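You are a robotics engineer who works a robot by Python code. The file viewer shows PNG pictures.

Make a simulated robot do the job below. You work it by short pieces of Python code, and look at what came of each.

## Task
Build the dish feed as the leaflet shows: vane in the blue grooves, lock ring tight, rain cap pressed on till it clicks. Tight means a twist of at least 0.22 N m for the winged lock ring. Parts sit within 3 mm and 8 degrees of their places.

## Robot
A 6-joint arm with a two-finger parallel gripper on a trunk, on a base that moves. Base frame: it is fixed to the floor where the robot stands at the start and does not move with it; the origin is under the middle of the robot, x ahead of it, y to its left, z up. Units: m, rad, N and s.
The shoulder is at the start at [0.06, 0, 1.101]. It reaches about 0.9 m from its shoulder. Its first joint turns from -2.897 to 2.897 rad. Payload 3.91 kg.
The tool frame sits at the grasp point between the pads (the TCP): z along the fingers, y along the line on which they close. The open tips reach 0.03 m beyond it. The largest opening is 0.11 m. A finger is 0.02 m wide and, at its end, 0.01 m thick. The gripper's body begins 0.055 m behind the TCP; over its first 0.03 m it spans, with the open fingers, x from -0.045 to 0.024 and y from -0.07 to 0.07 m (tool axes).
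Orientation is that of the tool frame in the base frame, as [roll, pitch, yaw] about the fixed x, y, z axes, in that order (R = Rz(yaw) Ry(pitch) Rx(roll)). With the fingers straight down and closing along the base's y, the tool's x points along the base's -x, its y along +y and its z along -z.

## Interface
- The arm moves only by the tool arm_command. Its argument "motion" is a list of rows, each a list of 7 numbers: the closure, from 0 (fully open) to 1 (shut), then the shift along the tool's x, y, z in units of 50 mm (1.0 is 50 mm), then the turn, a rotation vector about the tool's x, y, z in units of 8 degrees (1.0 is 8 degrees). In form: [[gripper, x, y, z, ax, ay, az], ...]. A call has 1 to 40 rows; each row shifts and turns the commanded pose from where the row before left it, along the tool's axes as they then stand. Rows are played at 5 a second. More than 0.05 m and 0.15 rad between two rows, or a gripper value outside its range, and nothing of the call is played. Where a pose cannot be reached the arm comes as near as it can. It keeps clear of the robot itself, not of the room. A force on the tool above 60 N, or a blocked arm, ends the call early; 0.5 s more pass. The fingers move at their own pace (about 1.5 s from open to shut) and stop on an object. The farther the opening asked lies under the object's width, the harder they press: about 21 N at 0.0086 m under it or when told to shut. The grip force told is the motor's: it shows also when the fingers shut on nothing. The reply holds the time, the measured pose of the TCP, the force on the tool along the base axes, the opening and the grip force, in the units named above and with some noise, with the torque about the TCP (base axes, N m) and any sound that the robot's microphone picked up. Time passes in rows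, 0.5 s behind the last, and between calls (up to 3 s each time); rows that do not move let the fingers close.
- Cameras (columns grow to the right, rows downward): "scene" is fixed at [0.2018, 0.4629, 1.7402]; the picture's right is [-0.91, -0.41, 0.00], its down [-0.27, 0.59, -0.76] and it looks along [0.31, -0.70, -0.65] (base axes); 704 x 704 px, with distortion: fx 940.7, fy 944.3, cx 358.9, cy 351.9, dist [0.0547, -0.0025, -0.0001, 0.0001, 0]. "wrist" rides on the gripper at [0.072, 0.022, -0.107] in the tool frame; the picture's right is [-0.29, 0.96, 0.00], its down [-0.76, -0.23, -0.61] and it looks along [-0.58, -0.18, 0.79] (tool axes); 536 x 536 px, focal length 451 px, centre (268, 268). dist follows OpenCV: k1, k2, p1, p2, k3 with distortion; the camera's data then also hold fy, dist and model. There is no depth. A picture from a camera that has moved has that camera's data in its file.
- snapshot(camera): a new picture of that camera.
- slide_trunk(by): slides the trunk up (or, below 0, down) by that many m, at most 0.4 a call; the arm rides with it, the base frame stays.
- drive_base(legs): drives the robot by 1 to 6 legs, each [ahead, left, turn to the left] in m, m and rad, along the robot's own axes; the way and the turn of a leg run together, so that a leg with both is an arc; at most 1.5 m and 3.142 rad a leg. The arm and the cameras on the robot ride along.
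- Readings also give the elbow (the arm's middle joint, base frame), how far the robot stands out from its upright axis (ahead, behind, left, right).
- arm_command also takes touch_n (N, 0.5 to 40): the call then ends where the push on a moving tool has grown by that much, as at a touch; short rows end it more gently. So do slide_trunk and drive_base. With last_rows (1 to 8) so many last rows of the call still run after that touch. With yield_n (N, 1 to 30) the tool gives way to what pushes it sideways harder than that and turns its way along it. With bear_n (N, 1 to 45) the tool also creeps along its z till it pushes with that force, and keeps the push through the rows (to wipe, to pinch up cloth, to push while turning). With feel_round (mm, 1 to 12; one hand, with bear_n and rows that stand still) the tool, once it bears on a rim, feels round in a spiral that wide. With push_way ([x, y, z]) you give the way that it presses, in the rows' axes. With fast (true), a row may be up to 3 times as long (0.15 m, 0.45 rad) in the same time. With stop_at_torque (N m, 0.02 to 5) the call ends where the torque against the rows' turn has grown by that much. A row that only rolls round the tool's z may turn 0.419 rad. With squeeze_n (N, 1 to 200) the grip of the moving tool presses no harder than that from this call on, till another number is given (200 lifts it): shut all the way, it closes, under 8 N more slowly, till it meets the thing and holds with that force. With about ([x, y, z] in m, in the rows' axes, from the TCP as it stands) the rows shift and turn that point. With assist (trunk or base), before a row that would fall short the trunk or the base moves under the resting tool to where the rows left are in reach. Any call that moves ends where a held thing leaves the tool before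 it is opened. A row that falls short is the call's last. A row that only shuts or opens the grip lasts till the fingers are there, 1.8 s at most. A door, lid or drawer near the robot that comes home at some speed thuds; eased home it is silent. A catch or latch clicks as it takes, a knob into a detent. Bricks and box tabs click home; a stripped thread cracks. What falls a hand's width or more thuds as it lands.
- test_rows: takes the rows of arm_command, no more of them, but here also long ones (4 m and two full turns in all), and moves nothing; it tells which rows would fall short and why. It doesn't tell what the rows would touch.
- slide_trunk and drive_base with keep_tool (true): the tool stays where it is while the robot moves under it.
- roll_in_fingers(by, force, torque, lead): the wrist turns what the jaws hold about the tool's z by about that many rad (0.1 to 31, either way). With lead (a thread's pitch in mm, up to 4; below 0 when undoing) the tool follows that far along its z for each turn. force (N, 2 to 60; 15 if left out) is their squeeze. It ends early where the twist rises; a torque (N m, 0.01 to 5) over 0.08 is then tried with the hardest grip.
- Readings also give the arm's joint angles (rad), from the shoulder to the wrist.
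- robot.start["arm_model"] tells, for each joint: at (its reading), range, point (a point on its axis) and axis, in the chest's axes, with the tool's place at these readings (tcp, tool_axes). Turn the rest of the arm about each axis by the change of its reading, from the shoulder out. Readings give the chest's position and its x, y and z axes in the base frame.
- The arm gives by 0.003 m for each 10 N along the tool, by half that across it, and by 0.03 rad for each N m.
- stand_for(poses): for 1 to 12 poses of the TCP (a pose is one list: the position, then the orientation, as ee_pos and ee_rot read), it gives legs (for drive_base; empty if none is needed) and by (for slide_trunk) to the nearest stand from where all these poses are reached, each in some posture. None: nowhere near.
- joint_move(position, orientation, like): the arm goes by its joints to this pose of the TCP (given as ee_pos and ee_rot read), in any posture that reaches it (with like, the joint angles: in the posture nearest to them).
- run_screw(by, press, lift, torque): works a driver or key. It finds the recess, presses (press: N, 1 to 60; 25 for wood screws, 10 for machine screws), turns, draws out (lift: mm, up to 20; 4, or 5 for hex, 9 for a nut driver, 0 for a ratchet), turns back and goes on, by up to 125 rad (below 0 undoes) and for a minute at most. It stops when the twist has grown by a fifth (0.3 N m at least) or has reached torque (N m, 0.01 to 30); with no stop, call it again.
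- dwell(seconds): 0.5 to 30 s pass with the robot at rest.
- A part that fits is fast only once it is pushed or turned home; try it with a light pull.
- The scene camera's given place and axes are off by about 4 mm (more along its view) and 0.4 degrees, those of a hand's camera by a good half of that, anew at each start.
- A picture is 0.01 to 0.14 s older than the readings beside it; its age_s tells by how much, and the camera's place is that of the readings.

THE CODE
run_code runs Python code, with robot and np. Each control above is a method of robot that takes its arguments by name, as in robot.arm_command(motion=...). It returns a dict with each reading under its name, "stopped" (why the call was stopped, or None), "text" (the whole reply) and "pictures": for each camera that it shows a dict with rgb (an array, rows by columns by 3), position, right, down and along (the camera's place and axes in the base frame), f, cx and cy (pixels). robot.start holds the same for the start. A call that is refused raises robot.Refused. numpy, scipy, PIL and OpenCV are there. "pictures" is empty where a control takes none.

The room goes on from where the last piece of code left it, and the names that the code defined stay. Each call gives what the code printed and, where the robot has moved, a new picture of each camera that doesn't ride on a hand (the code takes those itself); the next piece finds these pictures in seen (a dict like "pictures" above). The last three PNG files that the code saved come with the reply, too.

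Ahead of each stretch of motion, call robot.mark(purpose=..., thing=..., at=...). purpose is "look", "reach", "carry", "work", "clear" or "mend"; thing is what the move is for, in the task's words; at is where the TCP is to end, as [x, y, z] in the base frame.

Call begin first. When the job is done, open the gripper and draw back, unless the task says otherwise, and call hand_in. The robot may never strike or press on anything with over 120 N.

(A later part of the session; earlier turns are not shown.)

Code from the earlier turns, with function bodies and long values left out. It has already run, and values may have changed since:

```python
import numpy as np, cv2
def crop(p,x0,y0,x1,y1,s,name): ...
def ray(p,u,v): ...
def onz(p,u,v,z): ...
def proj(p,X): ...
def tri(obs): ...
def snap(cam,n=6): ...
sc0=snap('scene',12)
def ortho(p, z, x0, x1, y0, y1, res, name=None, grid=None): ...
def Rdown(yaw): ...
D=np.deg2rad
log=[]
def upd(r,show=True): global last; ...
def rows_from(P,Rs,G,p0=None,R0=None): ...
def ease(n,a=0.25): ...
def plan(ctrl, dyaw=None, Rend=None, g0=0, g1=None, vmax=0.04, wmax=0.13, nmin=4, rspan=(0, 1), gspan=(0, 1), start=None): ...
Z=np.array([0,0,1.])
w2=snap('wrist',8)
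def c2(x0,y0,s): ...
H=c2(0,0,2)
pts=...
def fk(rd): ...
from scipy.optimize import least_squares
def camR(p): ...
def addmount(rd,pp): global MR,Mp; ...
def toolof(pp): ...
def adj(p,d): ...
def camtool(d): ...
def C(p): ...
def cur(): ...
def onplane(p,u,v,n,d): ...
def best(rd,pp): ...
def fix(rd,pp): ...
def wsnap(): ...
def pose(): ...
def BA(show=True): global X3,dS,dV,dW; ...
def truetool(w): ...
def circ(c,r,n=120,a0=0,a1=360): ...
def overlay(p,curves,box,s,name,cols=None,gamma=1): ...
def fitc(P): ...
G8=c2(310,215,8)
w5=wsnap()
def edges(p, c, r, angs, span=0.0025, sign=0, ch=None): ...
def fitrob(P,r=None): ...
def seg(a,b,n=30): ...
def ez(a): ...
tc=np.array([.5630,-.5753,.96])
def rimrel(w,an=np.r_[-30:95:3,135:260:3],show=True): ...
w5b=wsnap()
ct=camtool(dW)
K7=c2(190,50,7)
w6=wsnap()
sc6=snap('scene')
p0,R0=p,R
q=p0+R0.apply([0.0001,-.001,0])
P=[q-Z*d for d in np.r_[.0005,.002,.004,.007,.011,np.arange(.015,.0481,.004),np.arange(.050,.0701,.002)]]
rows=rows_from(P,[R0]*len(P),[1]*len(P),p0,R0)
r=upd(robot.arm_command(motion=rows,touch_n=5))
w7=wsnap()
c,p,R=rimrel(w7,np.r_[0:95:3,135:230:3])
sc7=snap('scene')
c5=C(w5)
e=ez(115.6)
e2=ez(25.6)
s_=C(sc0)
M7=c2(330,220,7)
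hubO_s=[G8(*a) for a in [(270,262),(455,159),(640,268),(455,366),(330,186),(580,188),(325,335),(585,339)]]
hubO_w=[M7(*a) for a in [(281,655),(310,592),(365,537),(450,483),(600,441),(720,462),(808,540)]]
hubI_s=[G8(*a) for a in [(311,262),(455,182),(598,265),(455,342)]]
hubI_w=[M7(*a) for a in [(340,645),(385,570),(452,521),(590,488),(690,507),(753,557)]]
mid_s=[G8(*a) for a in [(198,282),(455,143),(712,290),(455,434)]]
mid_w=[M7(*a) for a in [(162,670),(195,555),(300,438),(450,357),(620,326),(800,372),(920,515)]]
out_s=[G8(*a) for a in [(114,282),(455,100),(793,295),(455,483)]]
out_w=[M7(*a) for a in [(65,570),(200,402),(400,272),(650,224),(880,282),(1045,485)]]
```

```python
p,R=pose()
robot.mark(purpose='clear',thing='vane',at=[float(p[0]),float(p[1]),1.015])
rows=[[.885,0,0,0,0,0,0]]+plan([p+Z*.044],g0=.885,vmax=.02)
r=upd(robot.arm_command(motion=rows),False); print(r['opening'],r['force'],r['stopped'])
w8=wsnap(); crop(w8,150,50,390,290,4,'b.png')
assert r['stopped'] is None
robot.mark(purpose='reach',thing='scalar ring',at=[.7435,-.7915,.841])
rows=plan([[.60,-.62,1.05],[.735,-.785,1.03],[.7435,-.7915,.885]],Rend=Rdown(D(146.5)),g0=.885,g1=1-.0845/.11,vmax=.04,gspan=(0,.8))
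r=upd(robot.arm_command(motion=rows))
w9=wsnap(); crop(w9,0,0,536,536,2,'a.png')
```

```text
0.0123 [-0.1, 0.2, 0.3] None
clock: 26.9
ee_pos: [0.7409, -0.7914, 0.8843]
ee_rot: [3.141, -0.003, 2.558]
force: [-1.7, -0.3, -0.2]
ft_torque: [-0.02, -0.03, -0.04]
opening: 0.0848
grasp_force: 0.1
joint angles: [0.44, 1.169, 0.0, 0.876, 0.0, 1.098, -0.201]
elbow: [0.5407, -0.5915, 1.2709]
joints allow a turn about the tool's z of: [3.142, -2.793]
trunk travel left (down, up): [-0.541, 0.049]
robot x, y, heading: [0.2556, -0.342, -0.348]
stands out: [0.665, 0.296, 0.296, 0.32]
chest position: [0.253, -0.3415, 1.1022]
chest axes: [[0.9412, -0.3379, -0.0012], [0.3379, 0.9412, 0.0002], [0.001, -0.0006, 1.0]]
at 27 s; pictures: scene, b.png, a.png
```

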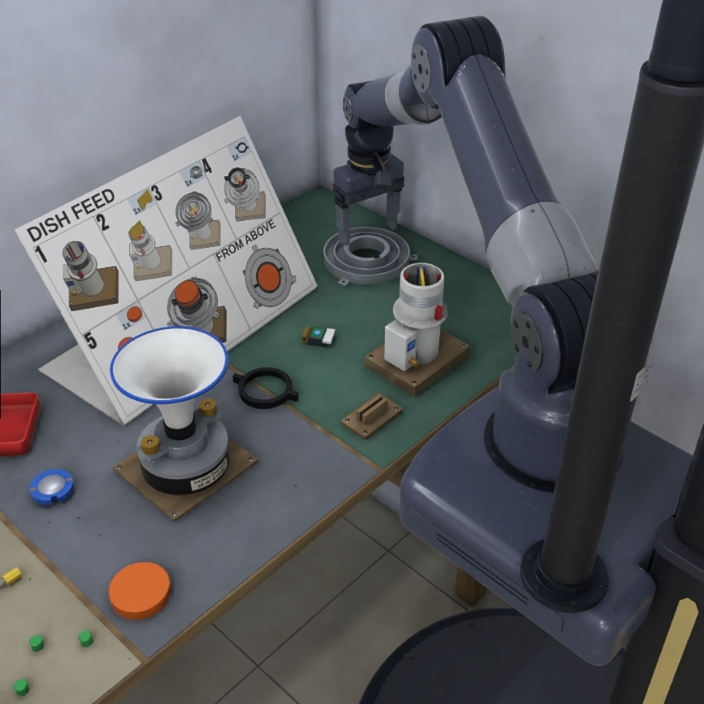

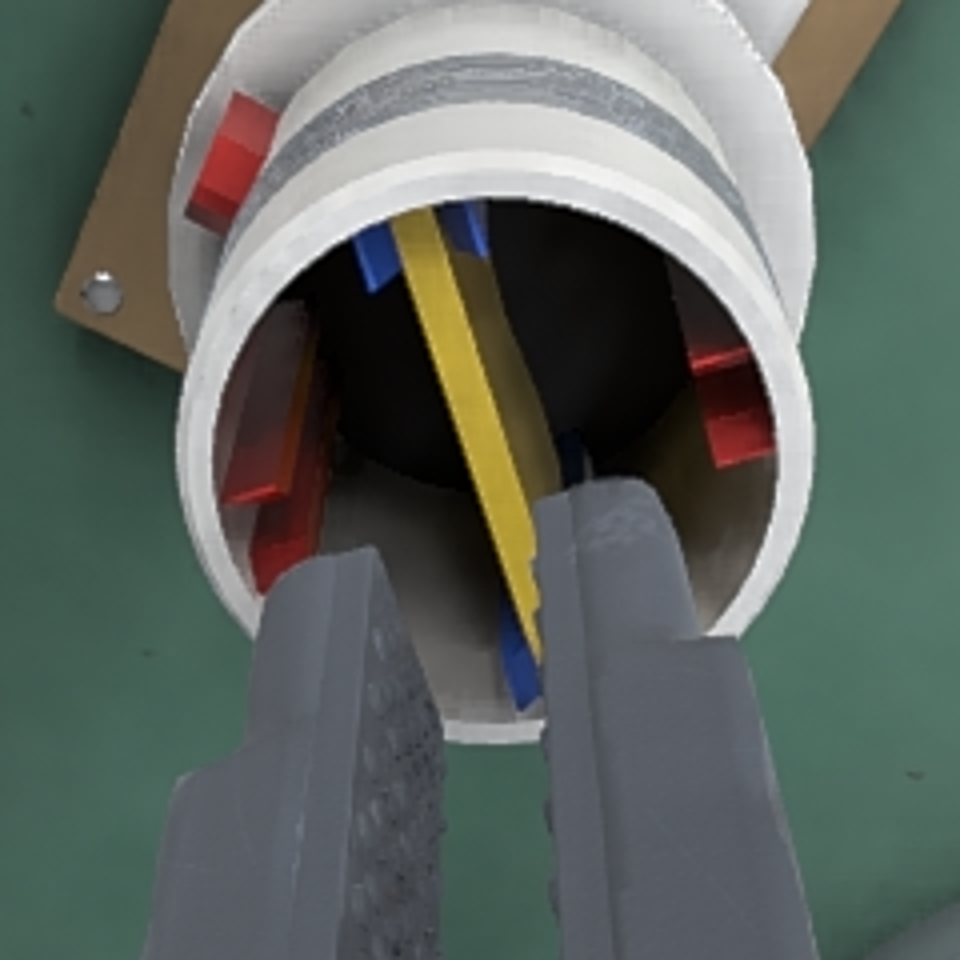

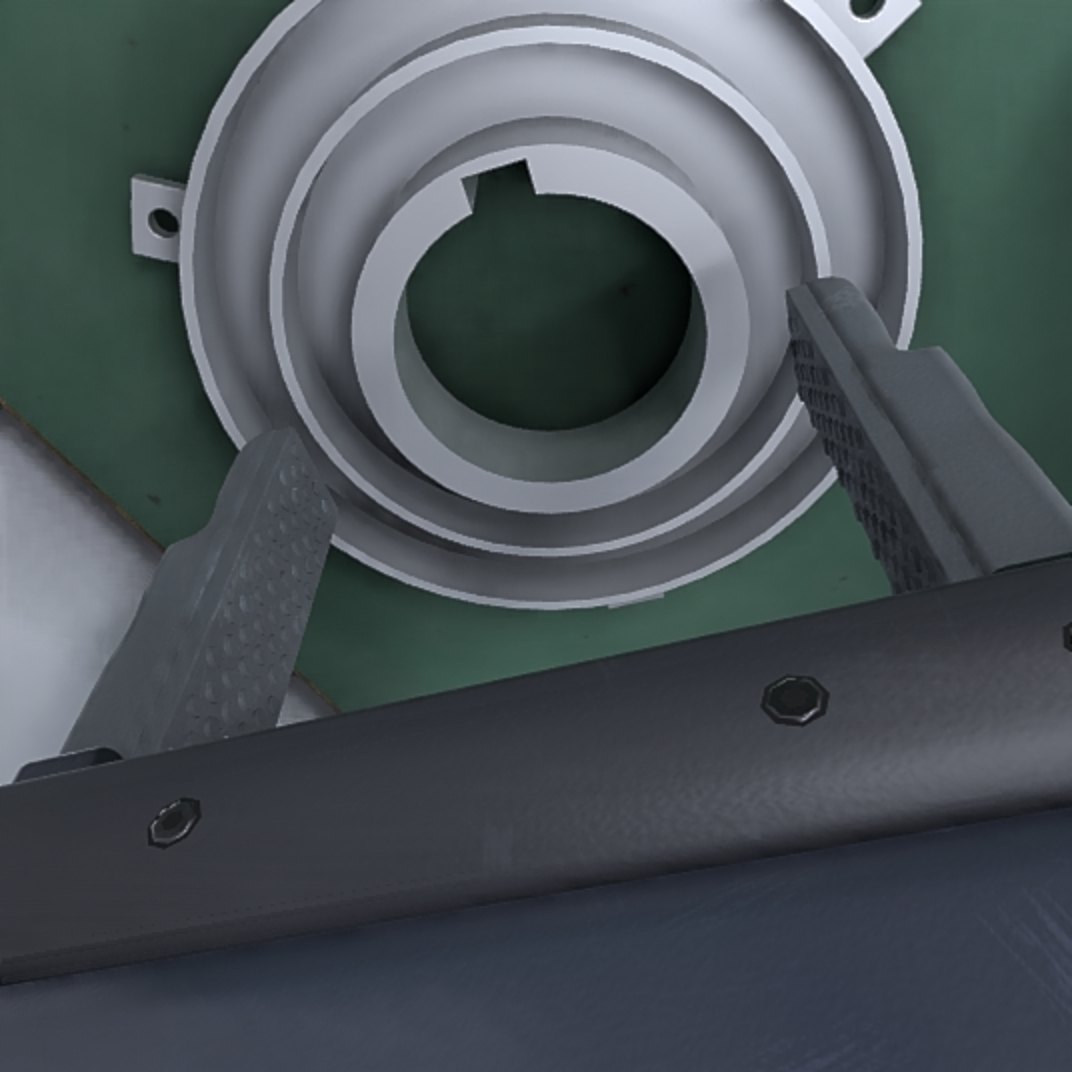

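```python
pts['f++'].append((w7,*H(795,70.5))); pts['f--'].append((w7,*H(325,300.5)))
pts['tabA'].append((w9,*H(866,3))); pts['tabB']=[(sc0,*G8(828,332)),(w9,*H(163,223))]
pts['n1']=[(w5,*M7(385,570)),(w9,*H(473,212))];pts['n2']=[(w5,*M7(452,521)),(w9,*H(535,194))];pts['n3']=[(w5,*M7(362,541)),(w9,*H(461,179))];pts['n4']=[(w5,*M7(424,499)),(w9,*H(526,160))]
BA()
c9=C(w9); zh=np.mean([X3['n%d'%i][2] for i in (1,2,3,4)]); print(zh)
h0=fitc([onz(c9,*H(*a),zh) for a in [(352,325),(550,143),(750,325),(550,513)]])[0]; print(h0)
hc=np.r_[h0[:2],zh]
eI=edges(c9,hc,.0315,np.r_[165:490:4],sign=1); eO=edges(c9,hc,.04,np.r_[210:440:4],sign=-1)
xi=fitrob([onz(c9,*q,zh) for q in eI]);xo=fitrob([onz(c9,*q,zh) for q in eO]);print(xi,xo)
hc=np.r_[(xi[0][:2]+xo[0][:2])/2,zh]
for z in (.816,.818,.82): print('mid inner',z,fitc([onz(c9,*H(*a),z) for a in [(283,290),(550,42),(818,270),(550,549),(345,130),(760,135)]]))
for z in (.798,.8,.802): print('bottom',z,fitc([onz(c9,*H(*a),z) for a in [(407,305),(450,392),(550,431),(650,393),(692,305)]]))
for ks in (('n1','n2'),('n3','n4')):
    q=[onz(c9,*pts[k][1][1:],zh) for k in ks]; d=(q[0]+q[1])/2-hc; print(np.rad2deg(np.arctan2(d[1],d[0])),np.linalg.norm(d),np.linalg.norm(q[0]-q[1]))
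p,R=truetool(w9);print(p,R.as_euler('xyz'))
c7=C(w7);N12=c2(165,85,12); k=ez(160.6);k2=ez(70.6)
for uv in [(360,238),(290,430),(215,615),(168,700)]:
    q=onplane(c7,*N12(*uv),k,tc@k+.0365); print('key',(q-tc)@k2,q[2])
print(tri([(c7,*N12(215,615)),(C(sc0),*G8(1045,731))]))
```

```text
chi2 28.68303253359199 64 dW [-0.0011 -0.0019 -0.0016 -0.0003  0.0004 -0.0007] [0.0004 0.0006 0.0011 0.0021 0.0019 0.0017] dS [ 0.0012  0.0005  0.0003  0.0016  0.0047 -0.0064] fing [0.0096 0.03  ] 0.05526182396317198
[[ 0.0001  0.0003 -0.0001 -0.0011  0.0003  0.0005]
 [ 0.0001 -0.0002  0.0001  0.0001  0.0006  0.0001]
 [-0.     -0.      0.0001  0.0007 -0.0007 -0.0006]
 [-0.0001 -0.0001 -0.0001  0.     -0.0002 -0.0001]
 [ 0.0003 -0.     -0.0001  0.0001  0.0005  0.0001]
 [-0.0001 -0.0001  0.      0.0001 -0.0001 -0.0001]]
v++ [ 0.602  -0.4062  0.8073] [0.0004 0.0006 0.0016] [0.1 0.1 0.2 0.2]
v+- [ 0.5699 -0.3952  0.8071] [0.0005 0.0006 0.0015] [0.2 0.1 0.1 0.1]
v-- [ 0.5483 -0.4574  0.8075] [0.0005 0.0007 0.0015] [0.5 0.3 0.4 0.2]
f++ [ 0.6223 -0.5349  0.8191] [0.0003 0.0006 0.0013] [0.2 0.3 0.2 0.2 0.  0.1]
f+- [ 0.541  -0.5065  0.8197] [0.0005 0.0008 0.0015] [0.1 0.1 0.1 0.2]
vt+ [ 0.5839 -0.4071  0.8575] [0.0004 0.0005 0.0015] [0.3 0.2 0.4 0.4]
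vt- [ 0.5665 -0.4572  0.8575] [0.0004 0.0006 0.0014] [0.2 0.5 0.3 0. ]
vb+ [ 0.5838 -0.4073  0.8087] [0.0005 0.0006 0.0016] [0.2 0.1 0.  0. ]
f-- [ 0.5031 -0.6159  0.8203] [0.0005 0.0009 0.0018] [0. 0. 0.]
tabA [ 0.7504 -0.711   0.8026] [0.0006 0.0006 0.0015] [0.  0.1 0. ]
dot [ 0.7231 -0.5559  0.8156] [0.0007 0.0006 0.0017] [0.1 0. ]
tabB [ 0.6701 -0.8289  0.8037] [0.0006 0.0012 0.002 ] [0. 0.]
n1 [ 0.7149 -0.78    0.825 ] [0.0006 0.0009 0.0019] [0.3 0.1]
n2 [ 0.7218 -0.7705  0.8239] [0.0006 0.0008 0.0019] [0. 0.]
n3 [ 0.7101 -0.7772  0.8231] [0.0006 0.0008 0.0019] [0.6 0.2]
n4 [ 0.7168 -0.7671  0.8237] [0.0006 0.0008 0.0018] [0.3 0.1]
0.823910774933562
[ 0.7442 -0.7925  0.0399]
(array([ 0.7442, -0.7927,  0.0315]), np.float64(0.03711083217363201)) (array([ 0.7442, -0.7927,  0.0399]), np.float64(0.03988419965408191))
mid inner 0.816 (array([ 0.7448, -0.7934,  0.0555]), np.float64(0.0003491199403171108))
mid inner 0.818 (array([ 0.7441, -0.7927,  0.0549]), np.float64(0.00034513616813248993))
mid inner 0.82 (array([ 0.7435, -0.792 ,  0.0542]), np.float64(0.0003411523959270246))
bottom 0.798 (array([ 0.7453, -0.7936,  0.0322]), np.float64(0.0002530039456937194))
bottom 0.8 (array([ 0.7448, -0.7929,  0.0318]), np.float64(0.0002503858196421932))
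bottom 0.802 (array([ 0.7442, -0.7923,  0.0315]), np.float64(0.00024776769361578577))
146.0606968929984 0.031035099589462944 0.011809698039760716
146.11026450863005 0.037144829298655924 0.012121609600880752
[ 0.7406 -0.7909  0.8844] [ 3.1405 -0.0032  2.5575]
key -0.002807303712048262 0.8804334857093387
key 0.011805560491072028 0.9371473740436325
key 0.012299663145910895 0.9511837561328107
key -0.006477581106223652 0.9152540679715301
(array([ 0.5286, -0.5631,  0.9236]), [array([-0.9,  0.5]), array([-0.3,  0.1])])
at 27 s; pictures: none, as the robot has not moved
```

```python
calls=[]
def go(rows,show=False,**kw):
    r=upd(robot.arm_command(motion=rows,**kw),show); calls.append((rows,kw,log[-1]))
    if not show: print({k:r[k] for k in ('clock','ee_pos','ee_rot','force','ft_torque','opening','grasp_force','stopped')},[l for l in r['text'].split('\n') if 'sound' in l or 'heard' in l or 'click' in l or 'thud' in l])
    return r
gS=1-.0845/.11
rows=plan([[hc[0],hc[1],.875],[hc[0],hc[1],.857]],Rend=Rdown(D(146.1)),g0=gS,vmax=.012,start=truetool(w9))
r=go(rows)
w10=wsnap(); c10=C(w10)
eI=edges(c10,hc,.0315,np.r_[165:490:4],sign=1); xi=fitrob([onz(c10,*q,zh) for q in eI]); p,R=truetool(w10); print(xi,p,R.as_euler('xyz'),R.inv().apply(np.r_[xi[0][:2],zh]-p))
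crop(w10,0,0,536,536,2,'a.png')
```

```text
{'clock': 28.2, 'ee_pos': [0.7468, -0.7927, 0.8572], 'ee_rot': [-3.14, 0.0, 2.548], 'force': [0.4, 1.0, 0.3], 'ft_torque': [0.0, 0.04, -0.01], 'opening': 0.0848, 'grasp_force': 0.1, 'stopped': None} []
(array([ 0.7439, -0.7925,  0.0315]), np.float64(0.038454302200782026)) [ 0.7459 -0.7923  0.8574] [-3.1391  0.0009  2.5486] [ 0.0016 -0.0012  0.0335]
at 28 s; pictures: scene, a.png
```

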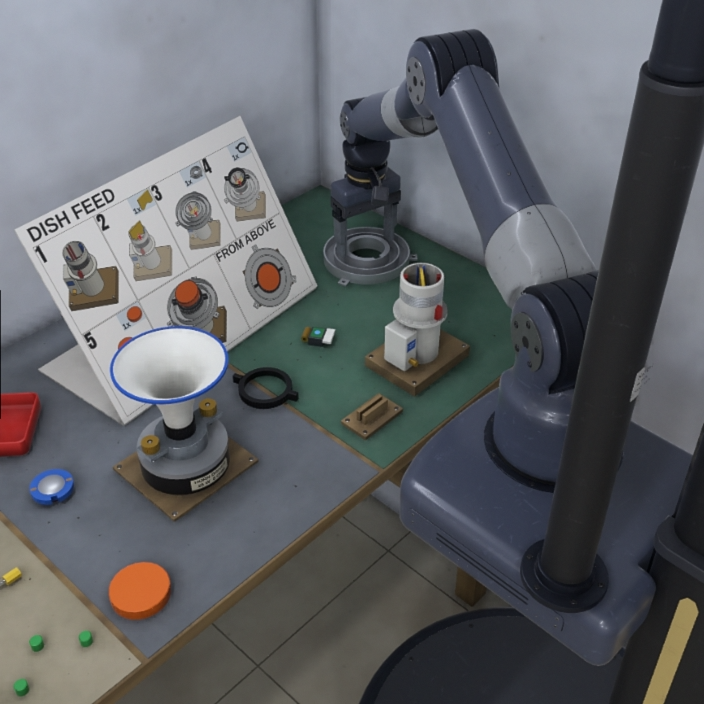

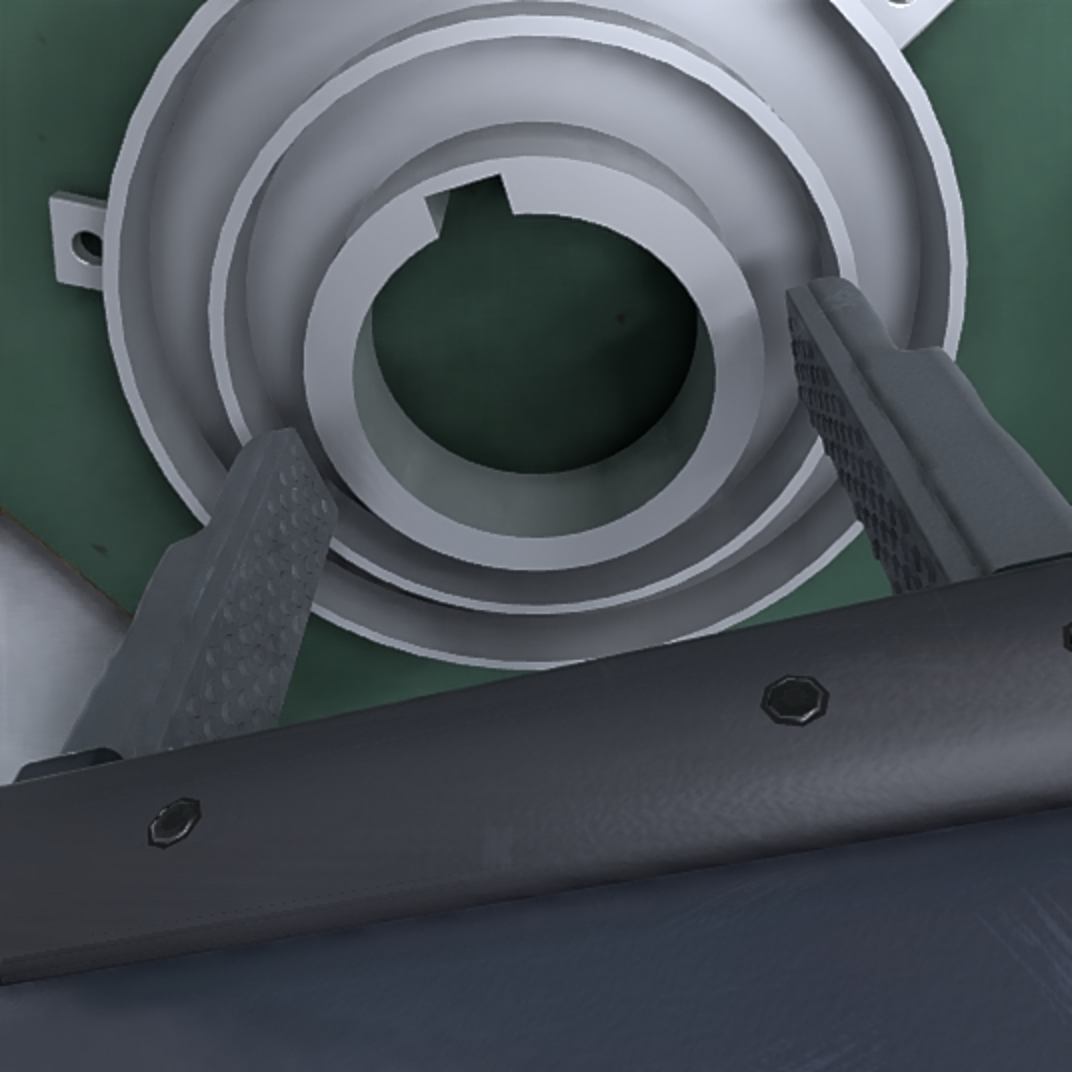

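```python
q=p+R.apply([.0013,-.0009,0])
P=[q-Z*d for d in (.002,.006,.011,.015,.018)]
r=go(rows_from(P,[R]*5,[gS]*5,p,R),touch_n=5)
if r['stopped'] is None:
    r=go([[1,0,0,0,0,0,0]])
w11=wsnap(); c11=C(w11)
eI=edges(c11,hc,.0315,np.r_[165:490:4],sign=1); xi=fitrob([onz(c11,*q,zh) for q in eI]); p,R=truetool(w11); print(xi,p,R.as_euler('xyz'),R.inv().apply(np.r_[xi[0][:2],zh]-p))
crop(w11,0,0,536,536,2,'a.png')
```

```text
{'clock': 29.5, 'ee_pos': [0.7463, -0.7938, 0.84], 'ee_rot': [-3.14, 0.0, 2.548], 'force': [0.6, 0.7, -0.1], 'ft_torque': [-0.04, 0.02, 0.0], 'opening': 0.0848, 'grasp_force': 0.1, 'stopped': None} []
{'clock': 30.6, 'ee_pos': [0.7458, -0.7934, 0.8403], 'ee_rot': [-3.14, -0.002, 2.548], 'force': [-0.3, 1.0, 0.7], 'ft_torque': [0.0, 0.03, 0.0], 'opening': 0.0782, 'grasp_force': 20.7, 'stopped': None} []
(array([ 0.7436, -0.7925,  0.0315]), np.float64(0.034287457485539935)) [ 0.7452 -0.7932  0.8406] [-3.139  -0.0004  2.5472] [ 0.0017 -0.0002  0.0167]
at 31 s; pictures: scene, a.png
```

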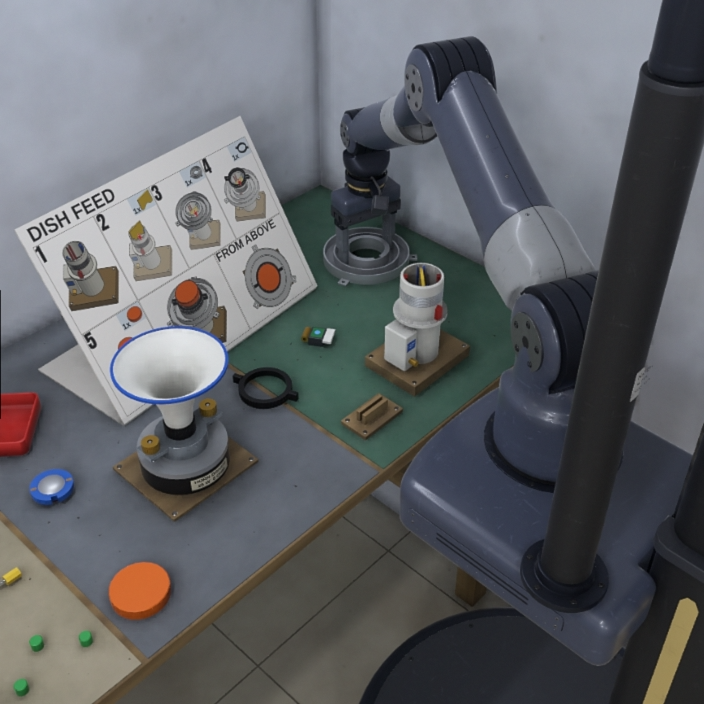

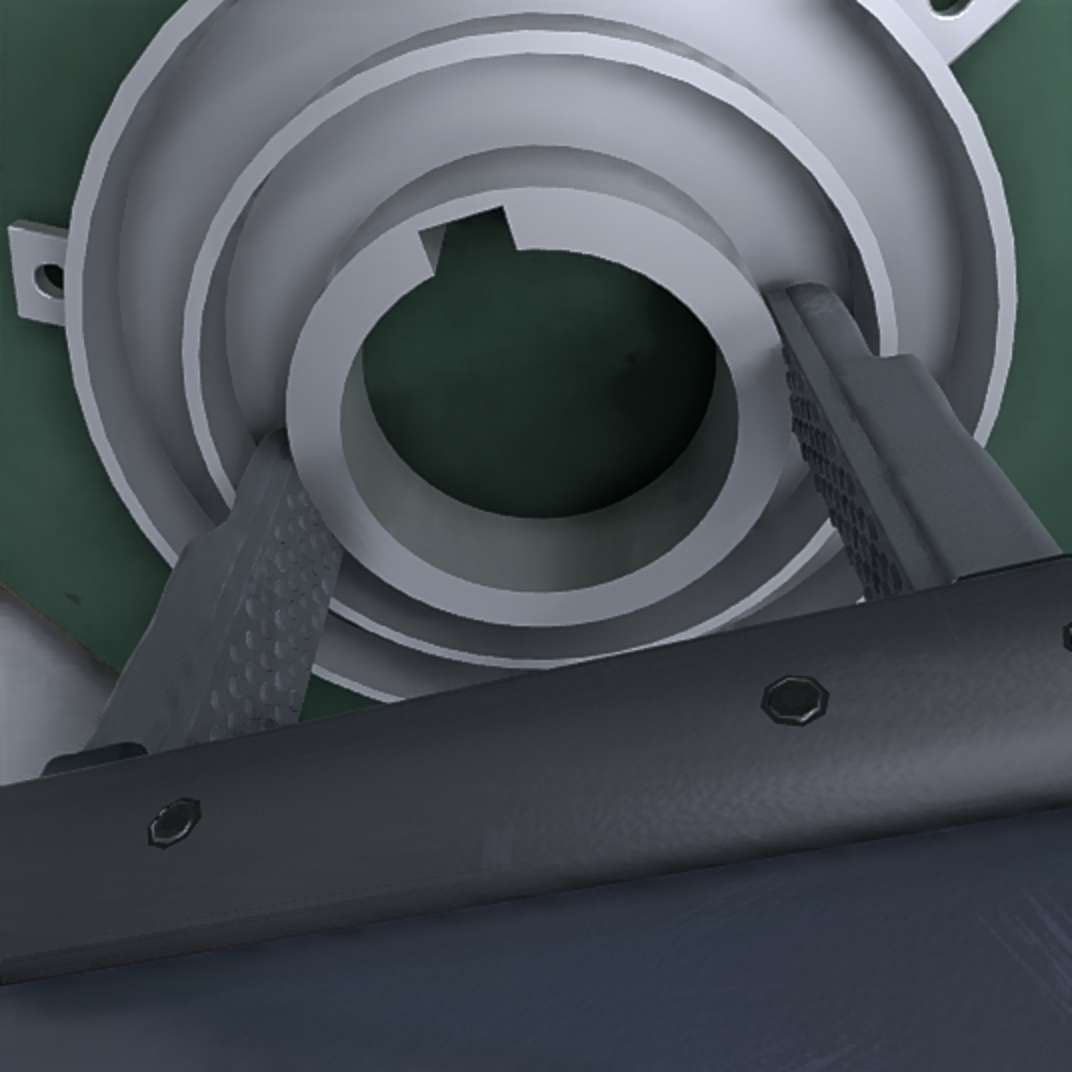

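```python
Rk=Rdown(D(160.5)); off=np.array([.0017,-.0002,0])
tc=np.array([.5629,-.5754,.96])
goal=tc-Rk.apply(off)+Z*.056
robot.mark(purpose='carry',thing='scalar ring',at=[float(goal[0]),float(goal[1]),.942])
rows=plan([p+Z*.14,p+Z*.24+[-.03,.03,0],goal+[.04,-.05,.045],goal+Z*.03,goal],Rend=Rk,g0=1,vmax=.032,rspan=(.15,.95),start=(p,R))
print(np.c_[np.linalg.norm(plan.P[:,:2]-tc[:2],axis=1),plan.P[:,2]].T)
assert all((np.linalg.norm(plan.P[:,:2]-tc[:2],axis=1)>.15)|(plan.P[:,2]>1.012))
r=go(rows,True)
w12=wsnap(); crop(w12,0,0,536,536,2,'a.png'); sc12=snap('scene'); crop(sc12,350,200,500,340,7,'b.png')
```

```text
[[0.284  0.2836 0.2817 0.277  0.2683 0.2548 0.2361 0.2126 0.1856 0.1565
  0.1262 0.0955 0.0648 0.0357 0.0131 0.0025 0.0017]
 [0.8463 0.8625 0.887  0.9162 0.9458 0.9734 0.9978 1.0176 1.0323 1.0423
  1.0479 1.0499 1.0482 1.0427 1.0333 1.0215 1.016 ]]
clock: 34.9
ee_pos: [0.5633, -0.5769, 1.0137]
ee_rot: [3.138, -0.001, 2.803]
force: [-0.6, -0.6, -2.3]
ft_torque: [-0.04, 0.0, 0.01]
opening: 0.0782
grasp_force: 20.9
joint angles: [0.361, 0.337, 0.0, 1.922, 0.005, 0.885, -0.37]
elbow: [0.382, -0.4227, 1.4554]
joints allow a turn about the tool's z of: [3.316, -2.618]
trunk travel left (down, up): [-0.541, 0.049]
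robot x, y, heading: [0.2556, -0.342, -0.346]
stands out: [0.427, 0.296, 0.296, 0.296]
chest position: [0.254, -0.3413, 1.1015]
chest axes: [[0.9412, -0.3379, -0.0005], [0.3379, 0.9412, -0.0001], [0.0005, 0.0, 1.0]]
at 35 s; pictures: scene, a.png, b.png
```

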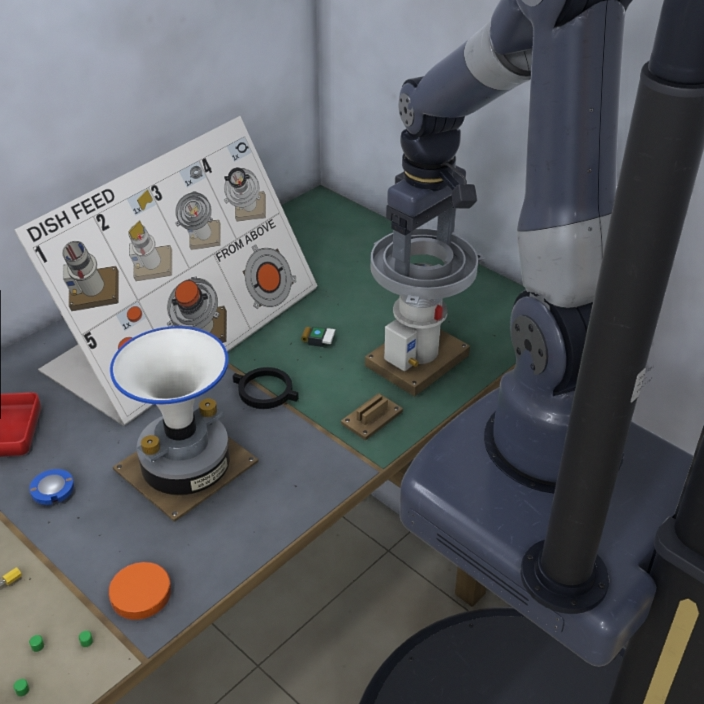

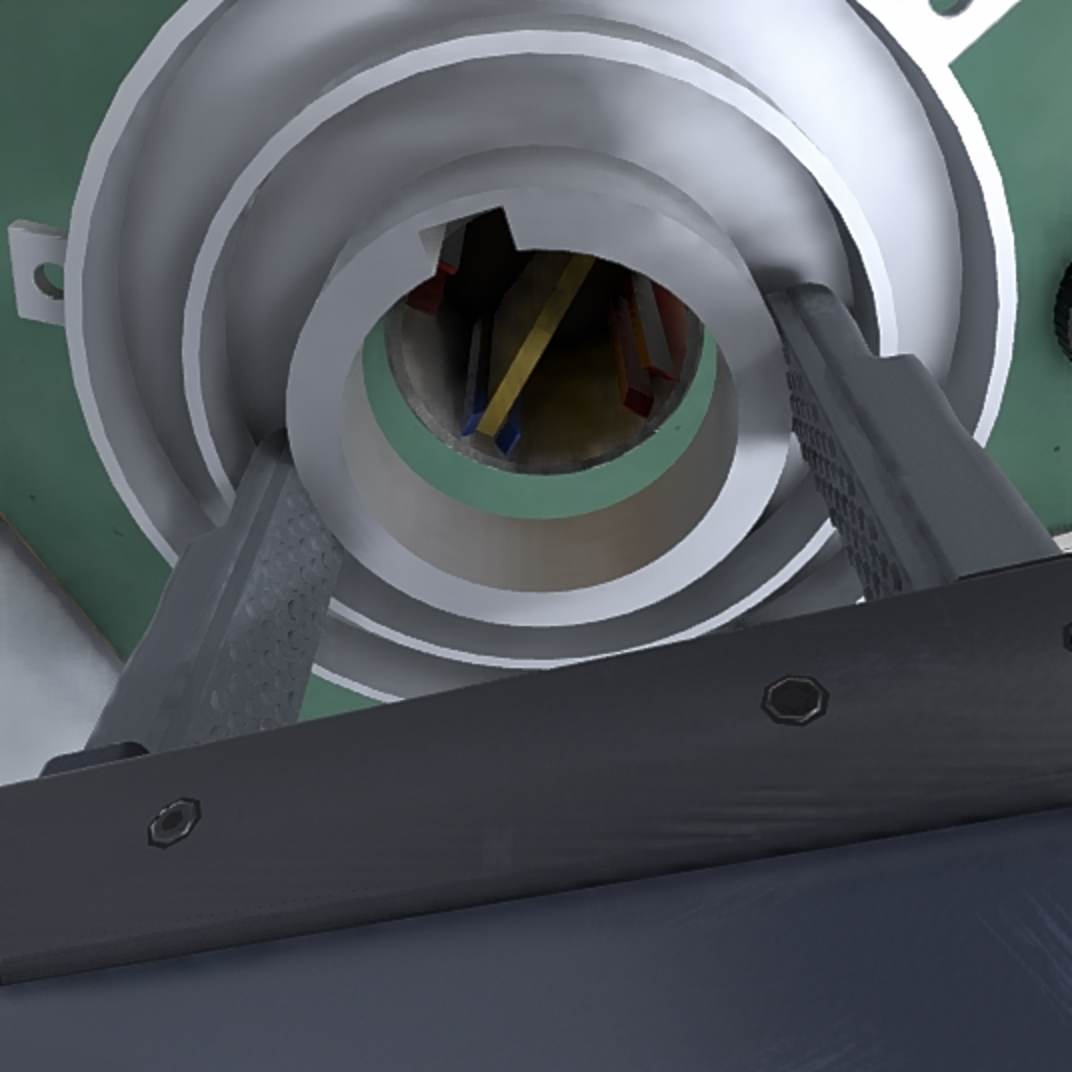

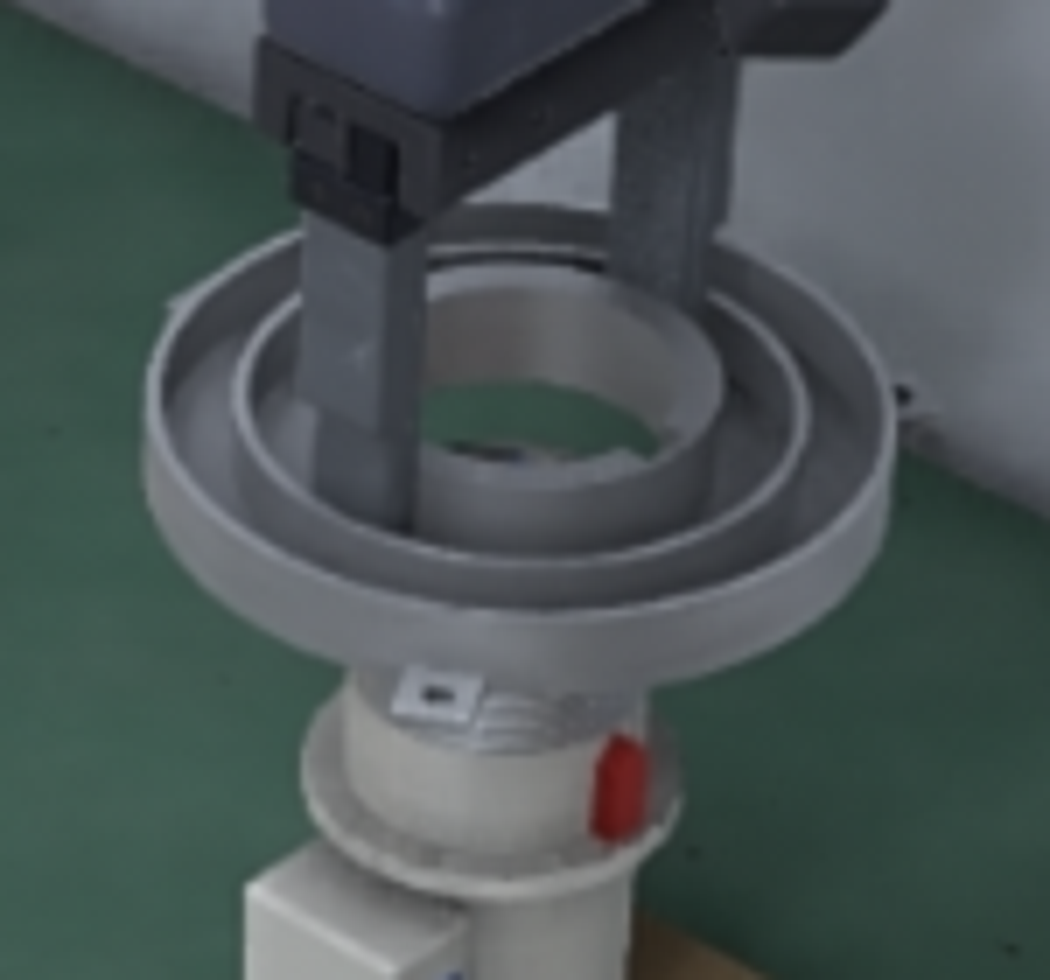

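```python
c12=C(w12); p,R=truetool(w12)
eo=edges(c12,tc,.030,np.r_[-85:85:3],span=.003,sign=1,ch=[-1,1,0]); x,m=fitrob([onz(c12,*q,.9595) for q in eo]); print(x,m,fitrob([onz(c12,*q,.9595) for q in eo],.03))
eb=edges(c12,p+R.apply([.0017,0,.0407]),.0315,np.r_[-75:75:3],span=.003,sign=-1,ch=[-1,1,0]); print(fitrob([onz(c12,*q,p[2]-.0407) for q in eb]))
print(p,R.as_euler('xyz'),p+R.apply([.0017,-.0002,.0407]))
overlay(C(sc0),[circ(tc,.03),circ(tc-Z*.058,.03),circ(tc-Z*.058,.04),circ(tc-Z*.034,.03),circ(tc-Z*.014,.03)],(385,255,460,335),12,'a.png')
```

```text
[ 0.5627 -0.5751  0.0307] 0.05586439785986927 (array([ 0.5635, -0.5753,  0.0297]), np.float64(0.1511748512887344))
(array([ 0.5628, -0.5762,  0.0317]), np.float64(0.034074045946214104))
[ 0.5636 -0.5764  1.0136] [ 3.1372 -0.0006  2.8028] [ 0.562  -0.5759  0.9729]
at 35 s; pictures: a.png
```

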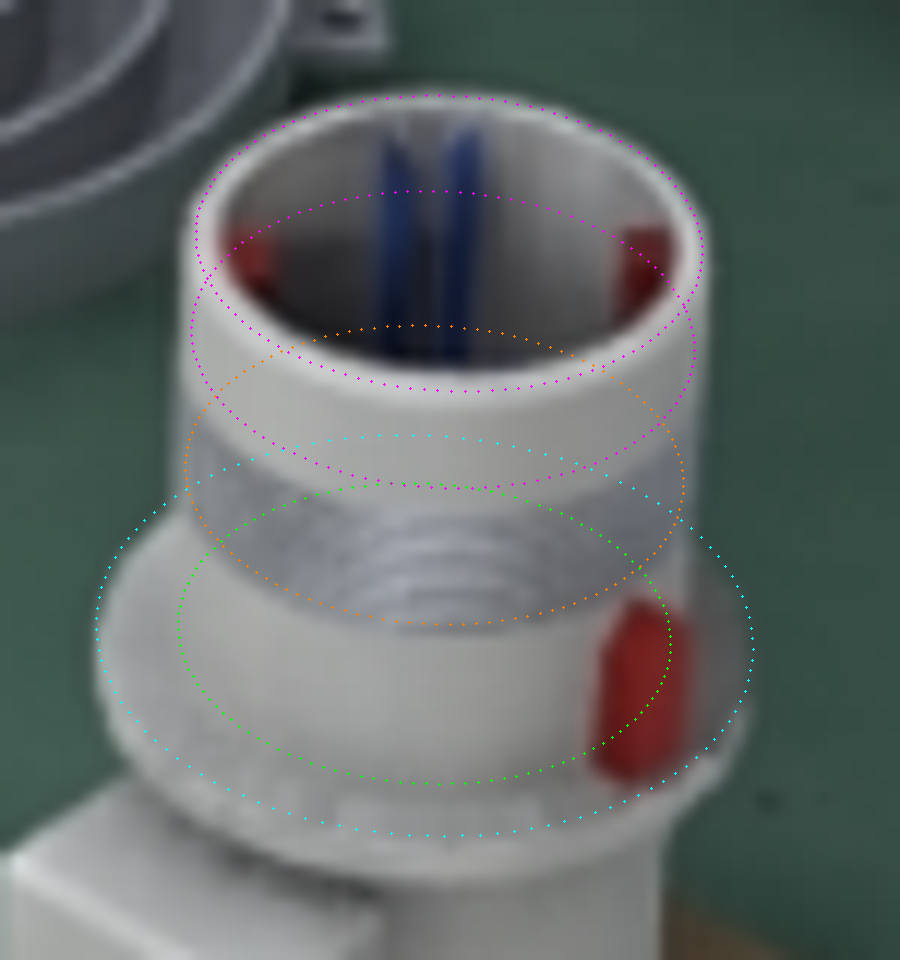

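```python
q=p+[.0003,.0007,0]
ds=np.r_[.002,.006,.010,.0125,.015,.018,np.arange(.022,.0621,.004),np.arange(.065,.0781,.002)]
P=[q-Z*d for d in ds]
r=go(rows_from(P,[R]*len(P),[1]*len(P),p,R),True,touch_n=7)
w13=wsnap(); crop(w13,0,0,536,536,2,'a.png'); sc13=snap('scene'); crop(sc13,350,220,500,360,7,'b.png')
```

```text
clock: 40.3
ee_pos: [0.5658, -0.5764, 0.9409]
ee_rot: [3.138, -0.001, 2.803]
force: [-0.2, 0.0, -2.3]
ft_torque: [0.0, 0.03, 0.03]
opening: 0.0782
grasp_force: 20.6
joint angles: [0.358, 0.52, 0.0, 1.972, 0.005, 0.649, -0.367]
elbow: [0.428, -0.458, 1.4313]
joints allow a turn about the tool's z of: [3.316, -2.618]
trunk travel left (down, up): [-0.541, 0.049]
robot x, y, heading: [0.2556, -0.342, -0.348]
stands out: [0.43, 0.296, 0.296, 0.296]
chest position: [0.2539, -0.3413, 1.1015]
chest axes: [[0.9412, -0.3379, -0.0005], [0.3379, 0.9412, -0.0001], [0.0005, 0.0, 1.0]]
stopped in row 24: the force on the tool changed by as much as was asked; the commanded pose now lies on the row's line, as far along as the tool got
at 40 s; pictures: scene, a.png, b.png
```

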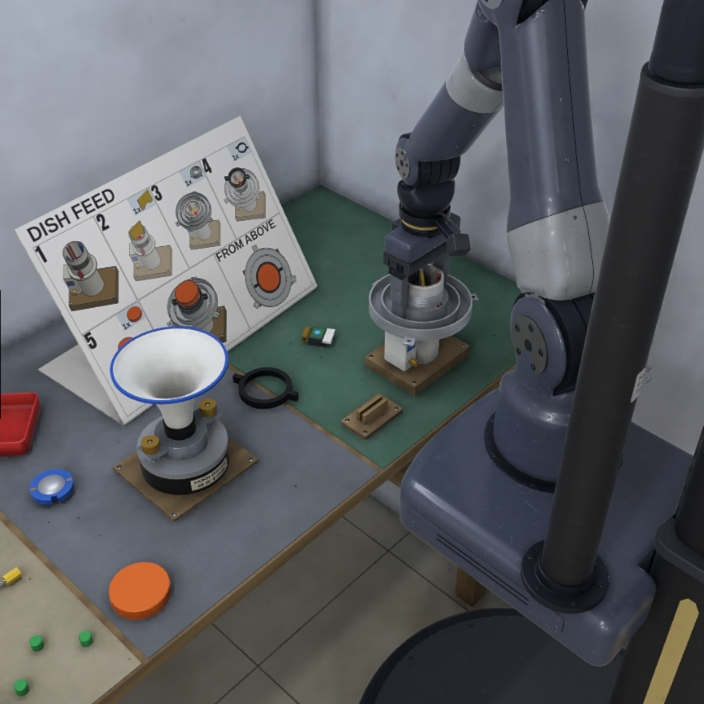

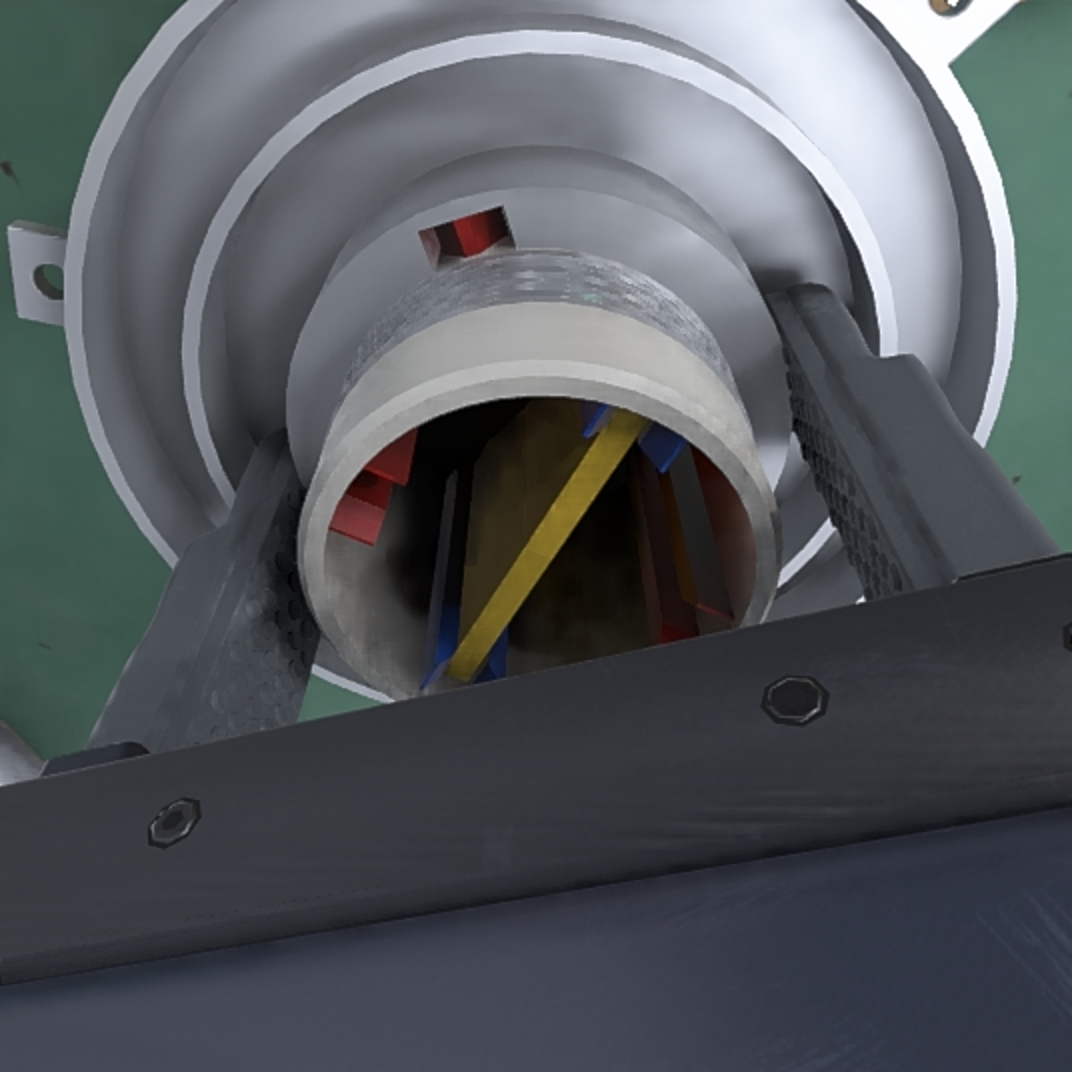

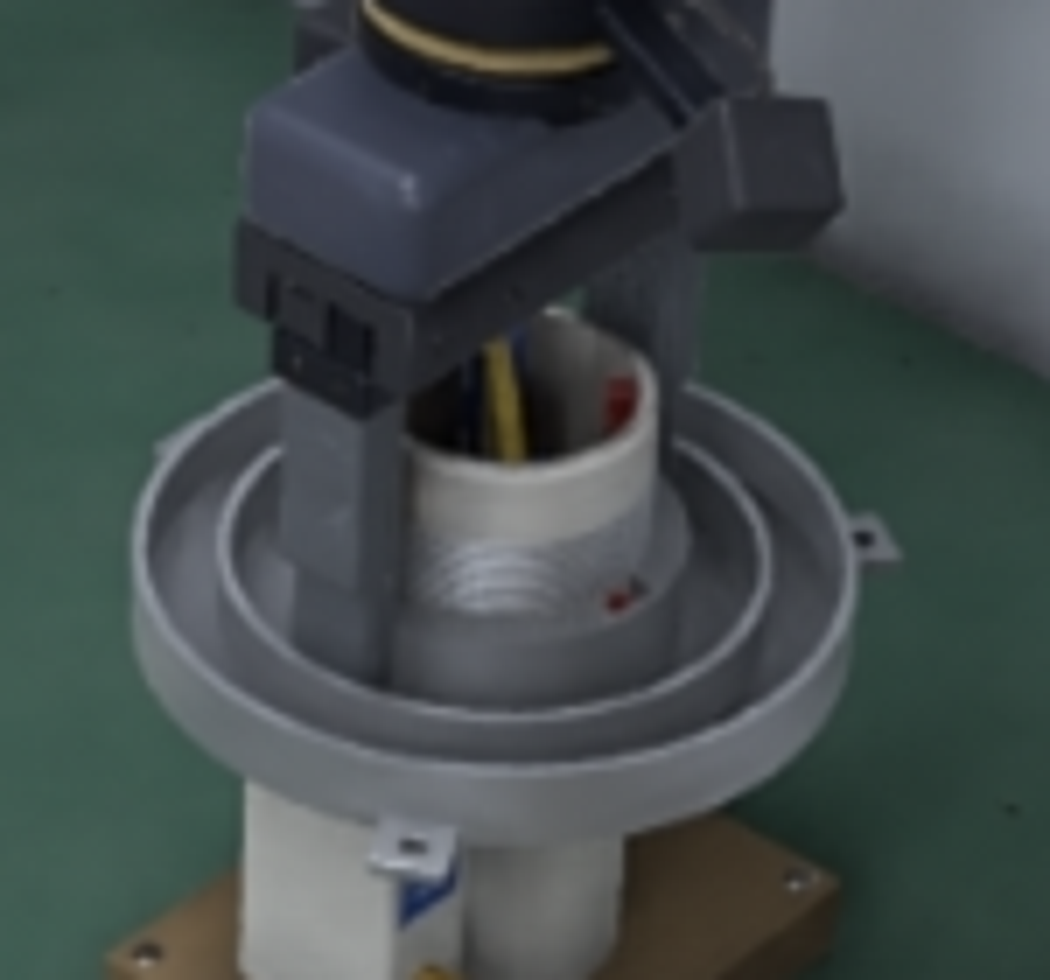

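```python
s_=C(sc0); L12=c2(220,350,12); c2_=C(w2)
crop(w2,340,0,490,75,8,'a.png')
for z in (.808,.81,.812,.814):
    print(z,'in',fitc([onz(s_,*L12(*a),z) for a in [(289,440),(550,250),(803,420),(540,597)]])[0],'out',fitc([onz(s_,*L12(*a),z) for a in [(220,440),(560,207),(866,420),(540,640)]])[0],
      'w2',fitc([onz(c2_,*H(*a),z) for a in [(760,92),(825,115),(890,93),(930,42),(941,5)]])[0],'wings',onz(s_,*L12(170,298),z),onz(s_,*L12(928,522),z))
print('bottom',fitc([onz(s_,*L12(*a),.8) for a in [(228,510),(330,655),(540,708),(750,650)]])[0])
for z in (.96,.97,.98,.99): print('horn',z,fitc([onz(s_,u/1.7,v/1.7,z) for u,v in [(188,630),(300,555),(389,608),(275,685)]]))
print('horn base',(onz(s_,203/1.7,794/1.7,.806)+onz(s_,427/1.7,781/1.7,.806))/2)
crop(sc0,100,550,180,630,12,'b.png')
c,p,R=rimrel(w13,np.r_[90:140:2,190:270:2])
```

```text
0.808 in [ 0.7423 -0.4217  0.0315] out [ 0.7427 -0.4218  0.0395] w2 [ 0.7418 -0.422   0.039 ] wings [ 0.7955 -0.422   0.808 ] [ 0.6915 -0.425   0.808 ]
0.81 in [ 0.7411 -0.4198  0.0315] out [ 0.7416 -0.4199  0.0394] w2 [ 0.7415 -0.4215  0.0388] wings [ 0.7942 -0.4201  0.81  ] [ 0.6904 -0.4231  0.81  ]
0.812 in [ 0.74   -0.4179  0.0314] out [ 0.7404 -0.418   0.0393] w2 [ 0.7412 -0.4209  0.0386] wings [ 0.7929 -0.4182  0.812 ] [ 0.6894 -0.4212  0.812 ]
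0.814 in [ 0.7388 -0.416   0.0313] out [ 0.7392 -0.4161  0.0392] w2 [ 0.7409 -0.4204  0.0384] wings [ 0.7917 -0.4164  0.814 ] [ 0.6883 -0.4193  0.814 ]
bottom [ 0.7408 -0.4194  0.0395]
horn 0.96 (array([ 0.7828, -0.2638,  0.0734]), np.float64(6.14143002587858e-05))
horn 0.97 (array([ 0.7754, -0.2545,  0.0725]), np.float64(6.0626595281526585e-05))
horn 0.98 (array([ 0.7679, -0.2451,  0.0715]), np.float64(5.983889035042489e-05))
horn 0.99 (array([ 0.7604, -0.2358,  0.0706]), np.float64(5.905118537412324e-05))
horn base [ 0.7658 -0.2416  0.806 ]
rim [ 0.5634 -0.5753  0.0272] 0.04183308000083388 tool [ 0.5661 -0.5762  0.9407] [ 3.1382 -0.0001  2.8023]
at 40 s; pictures: a.png, b.png
```

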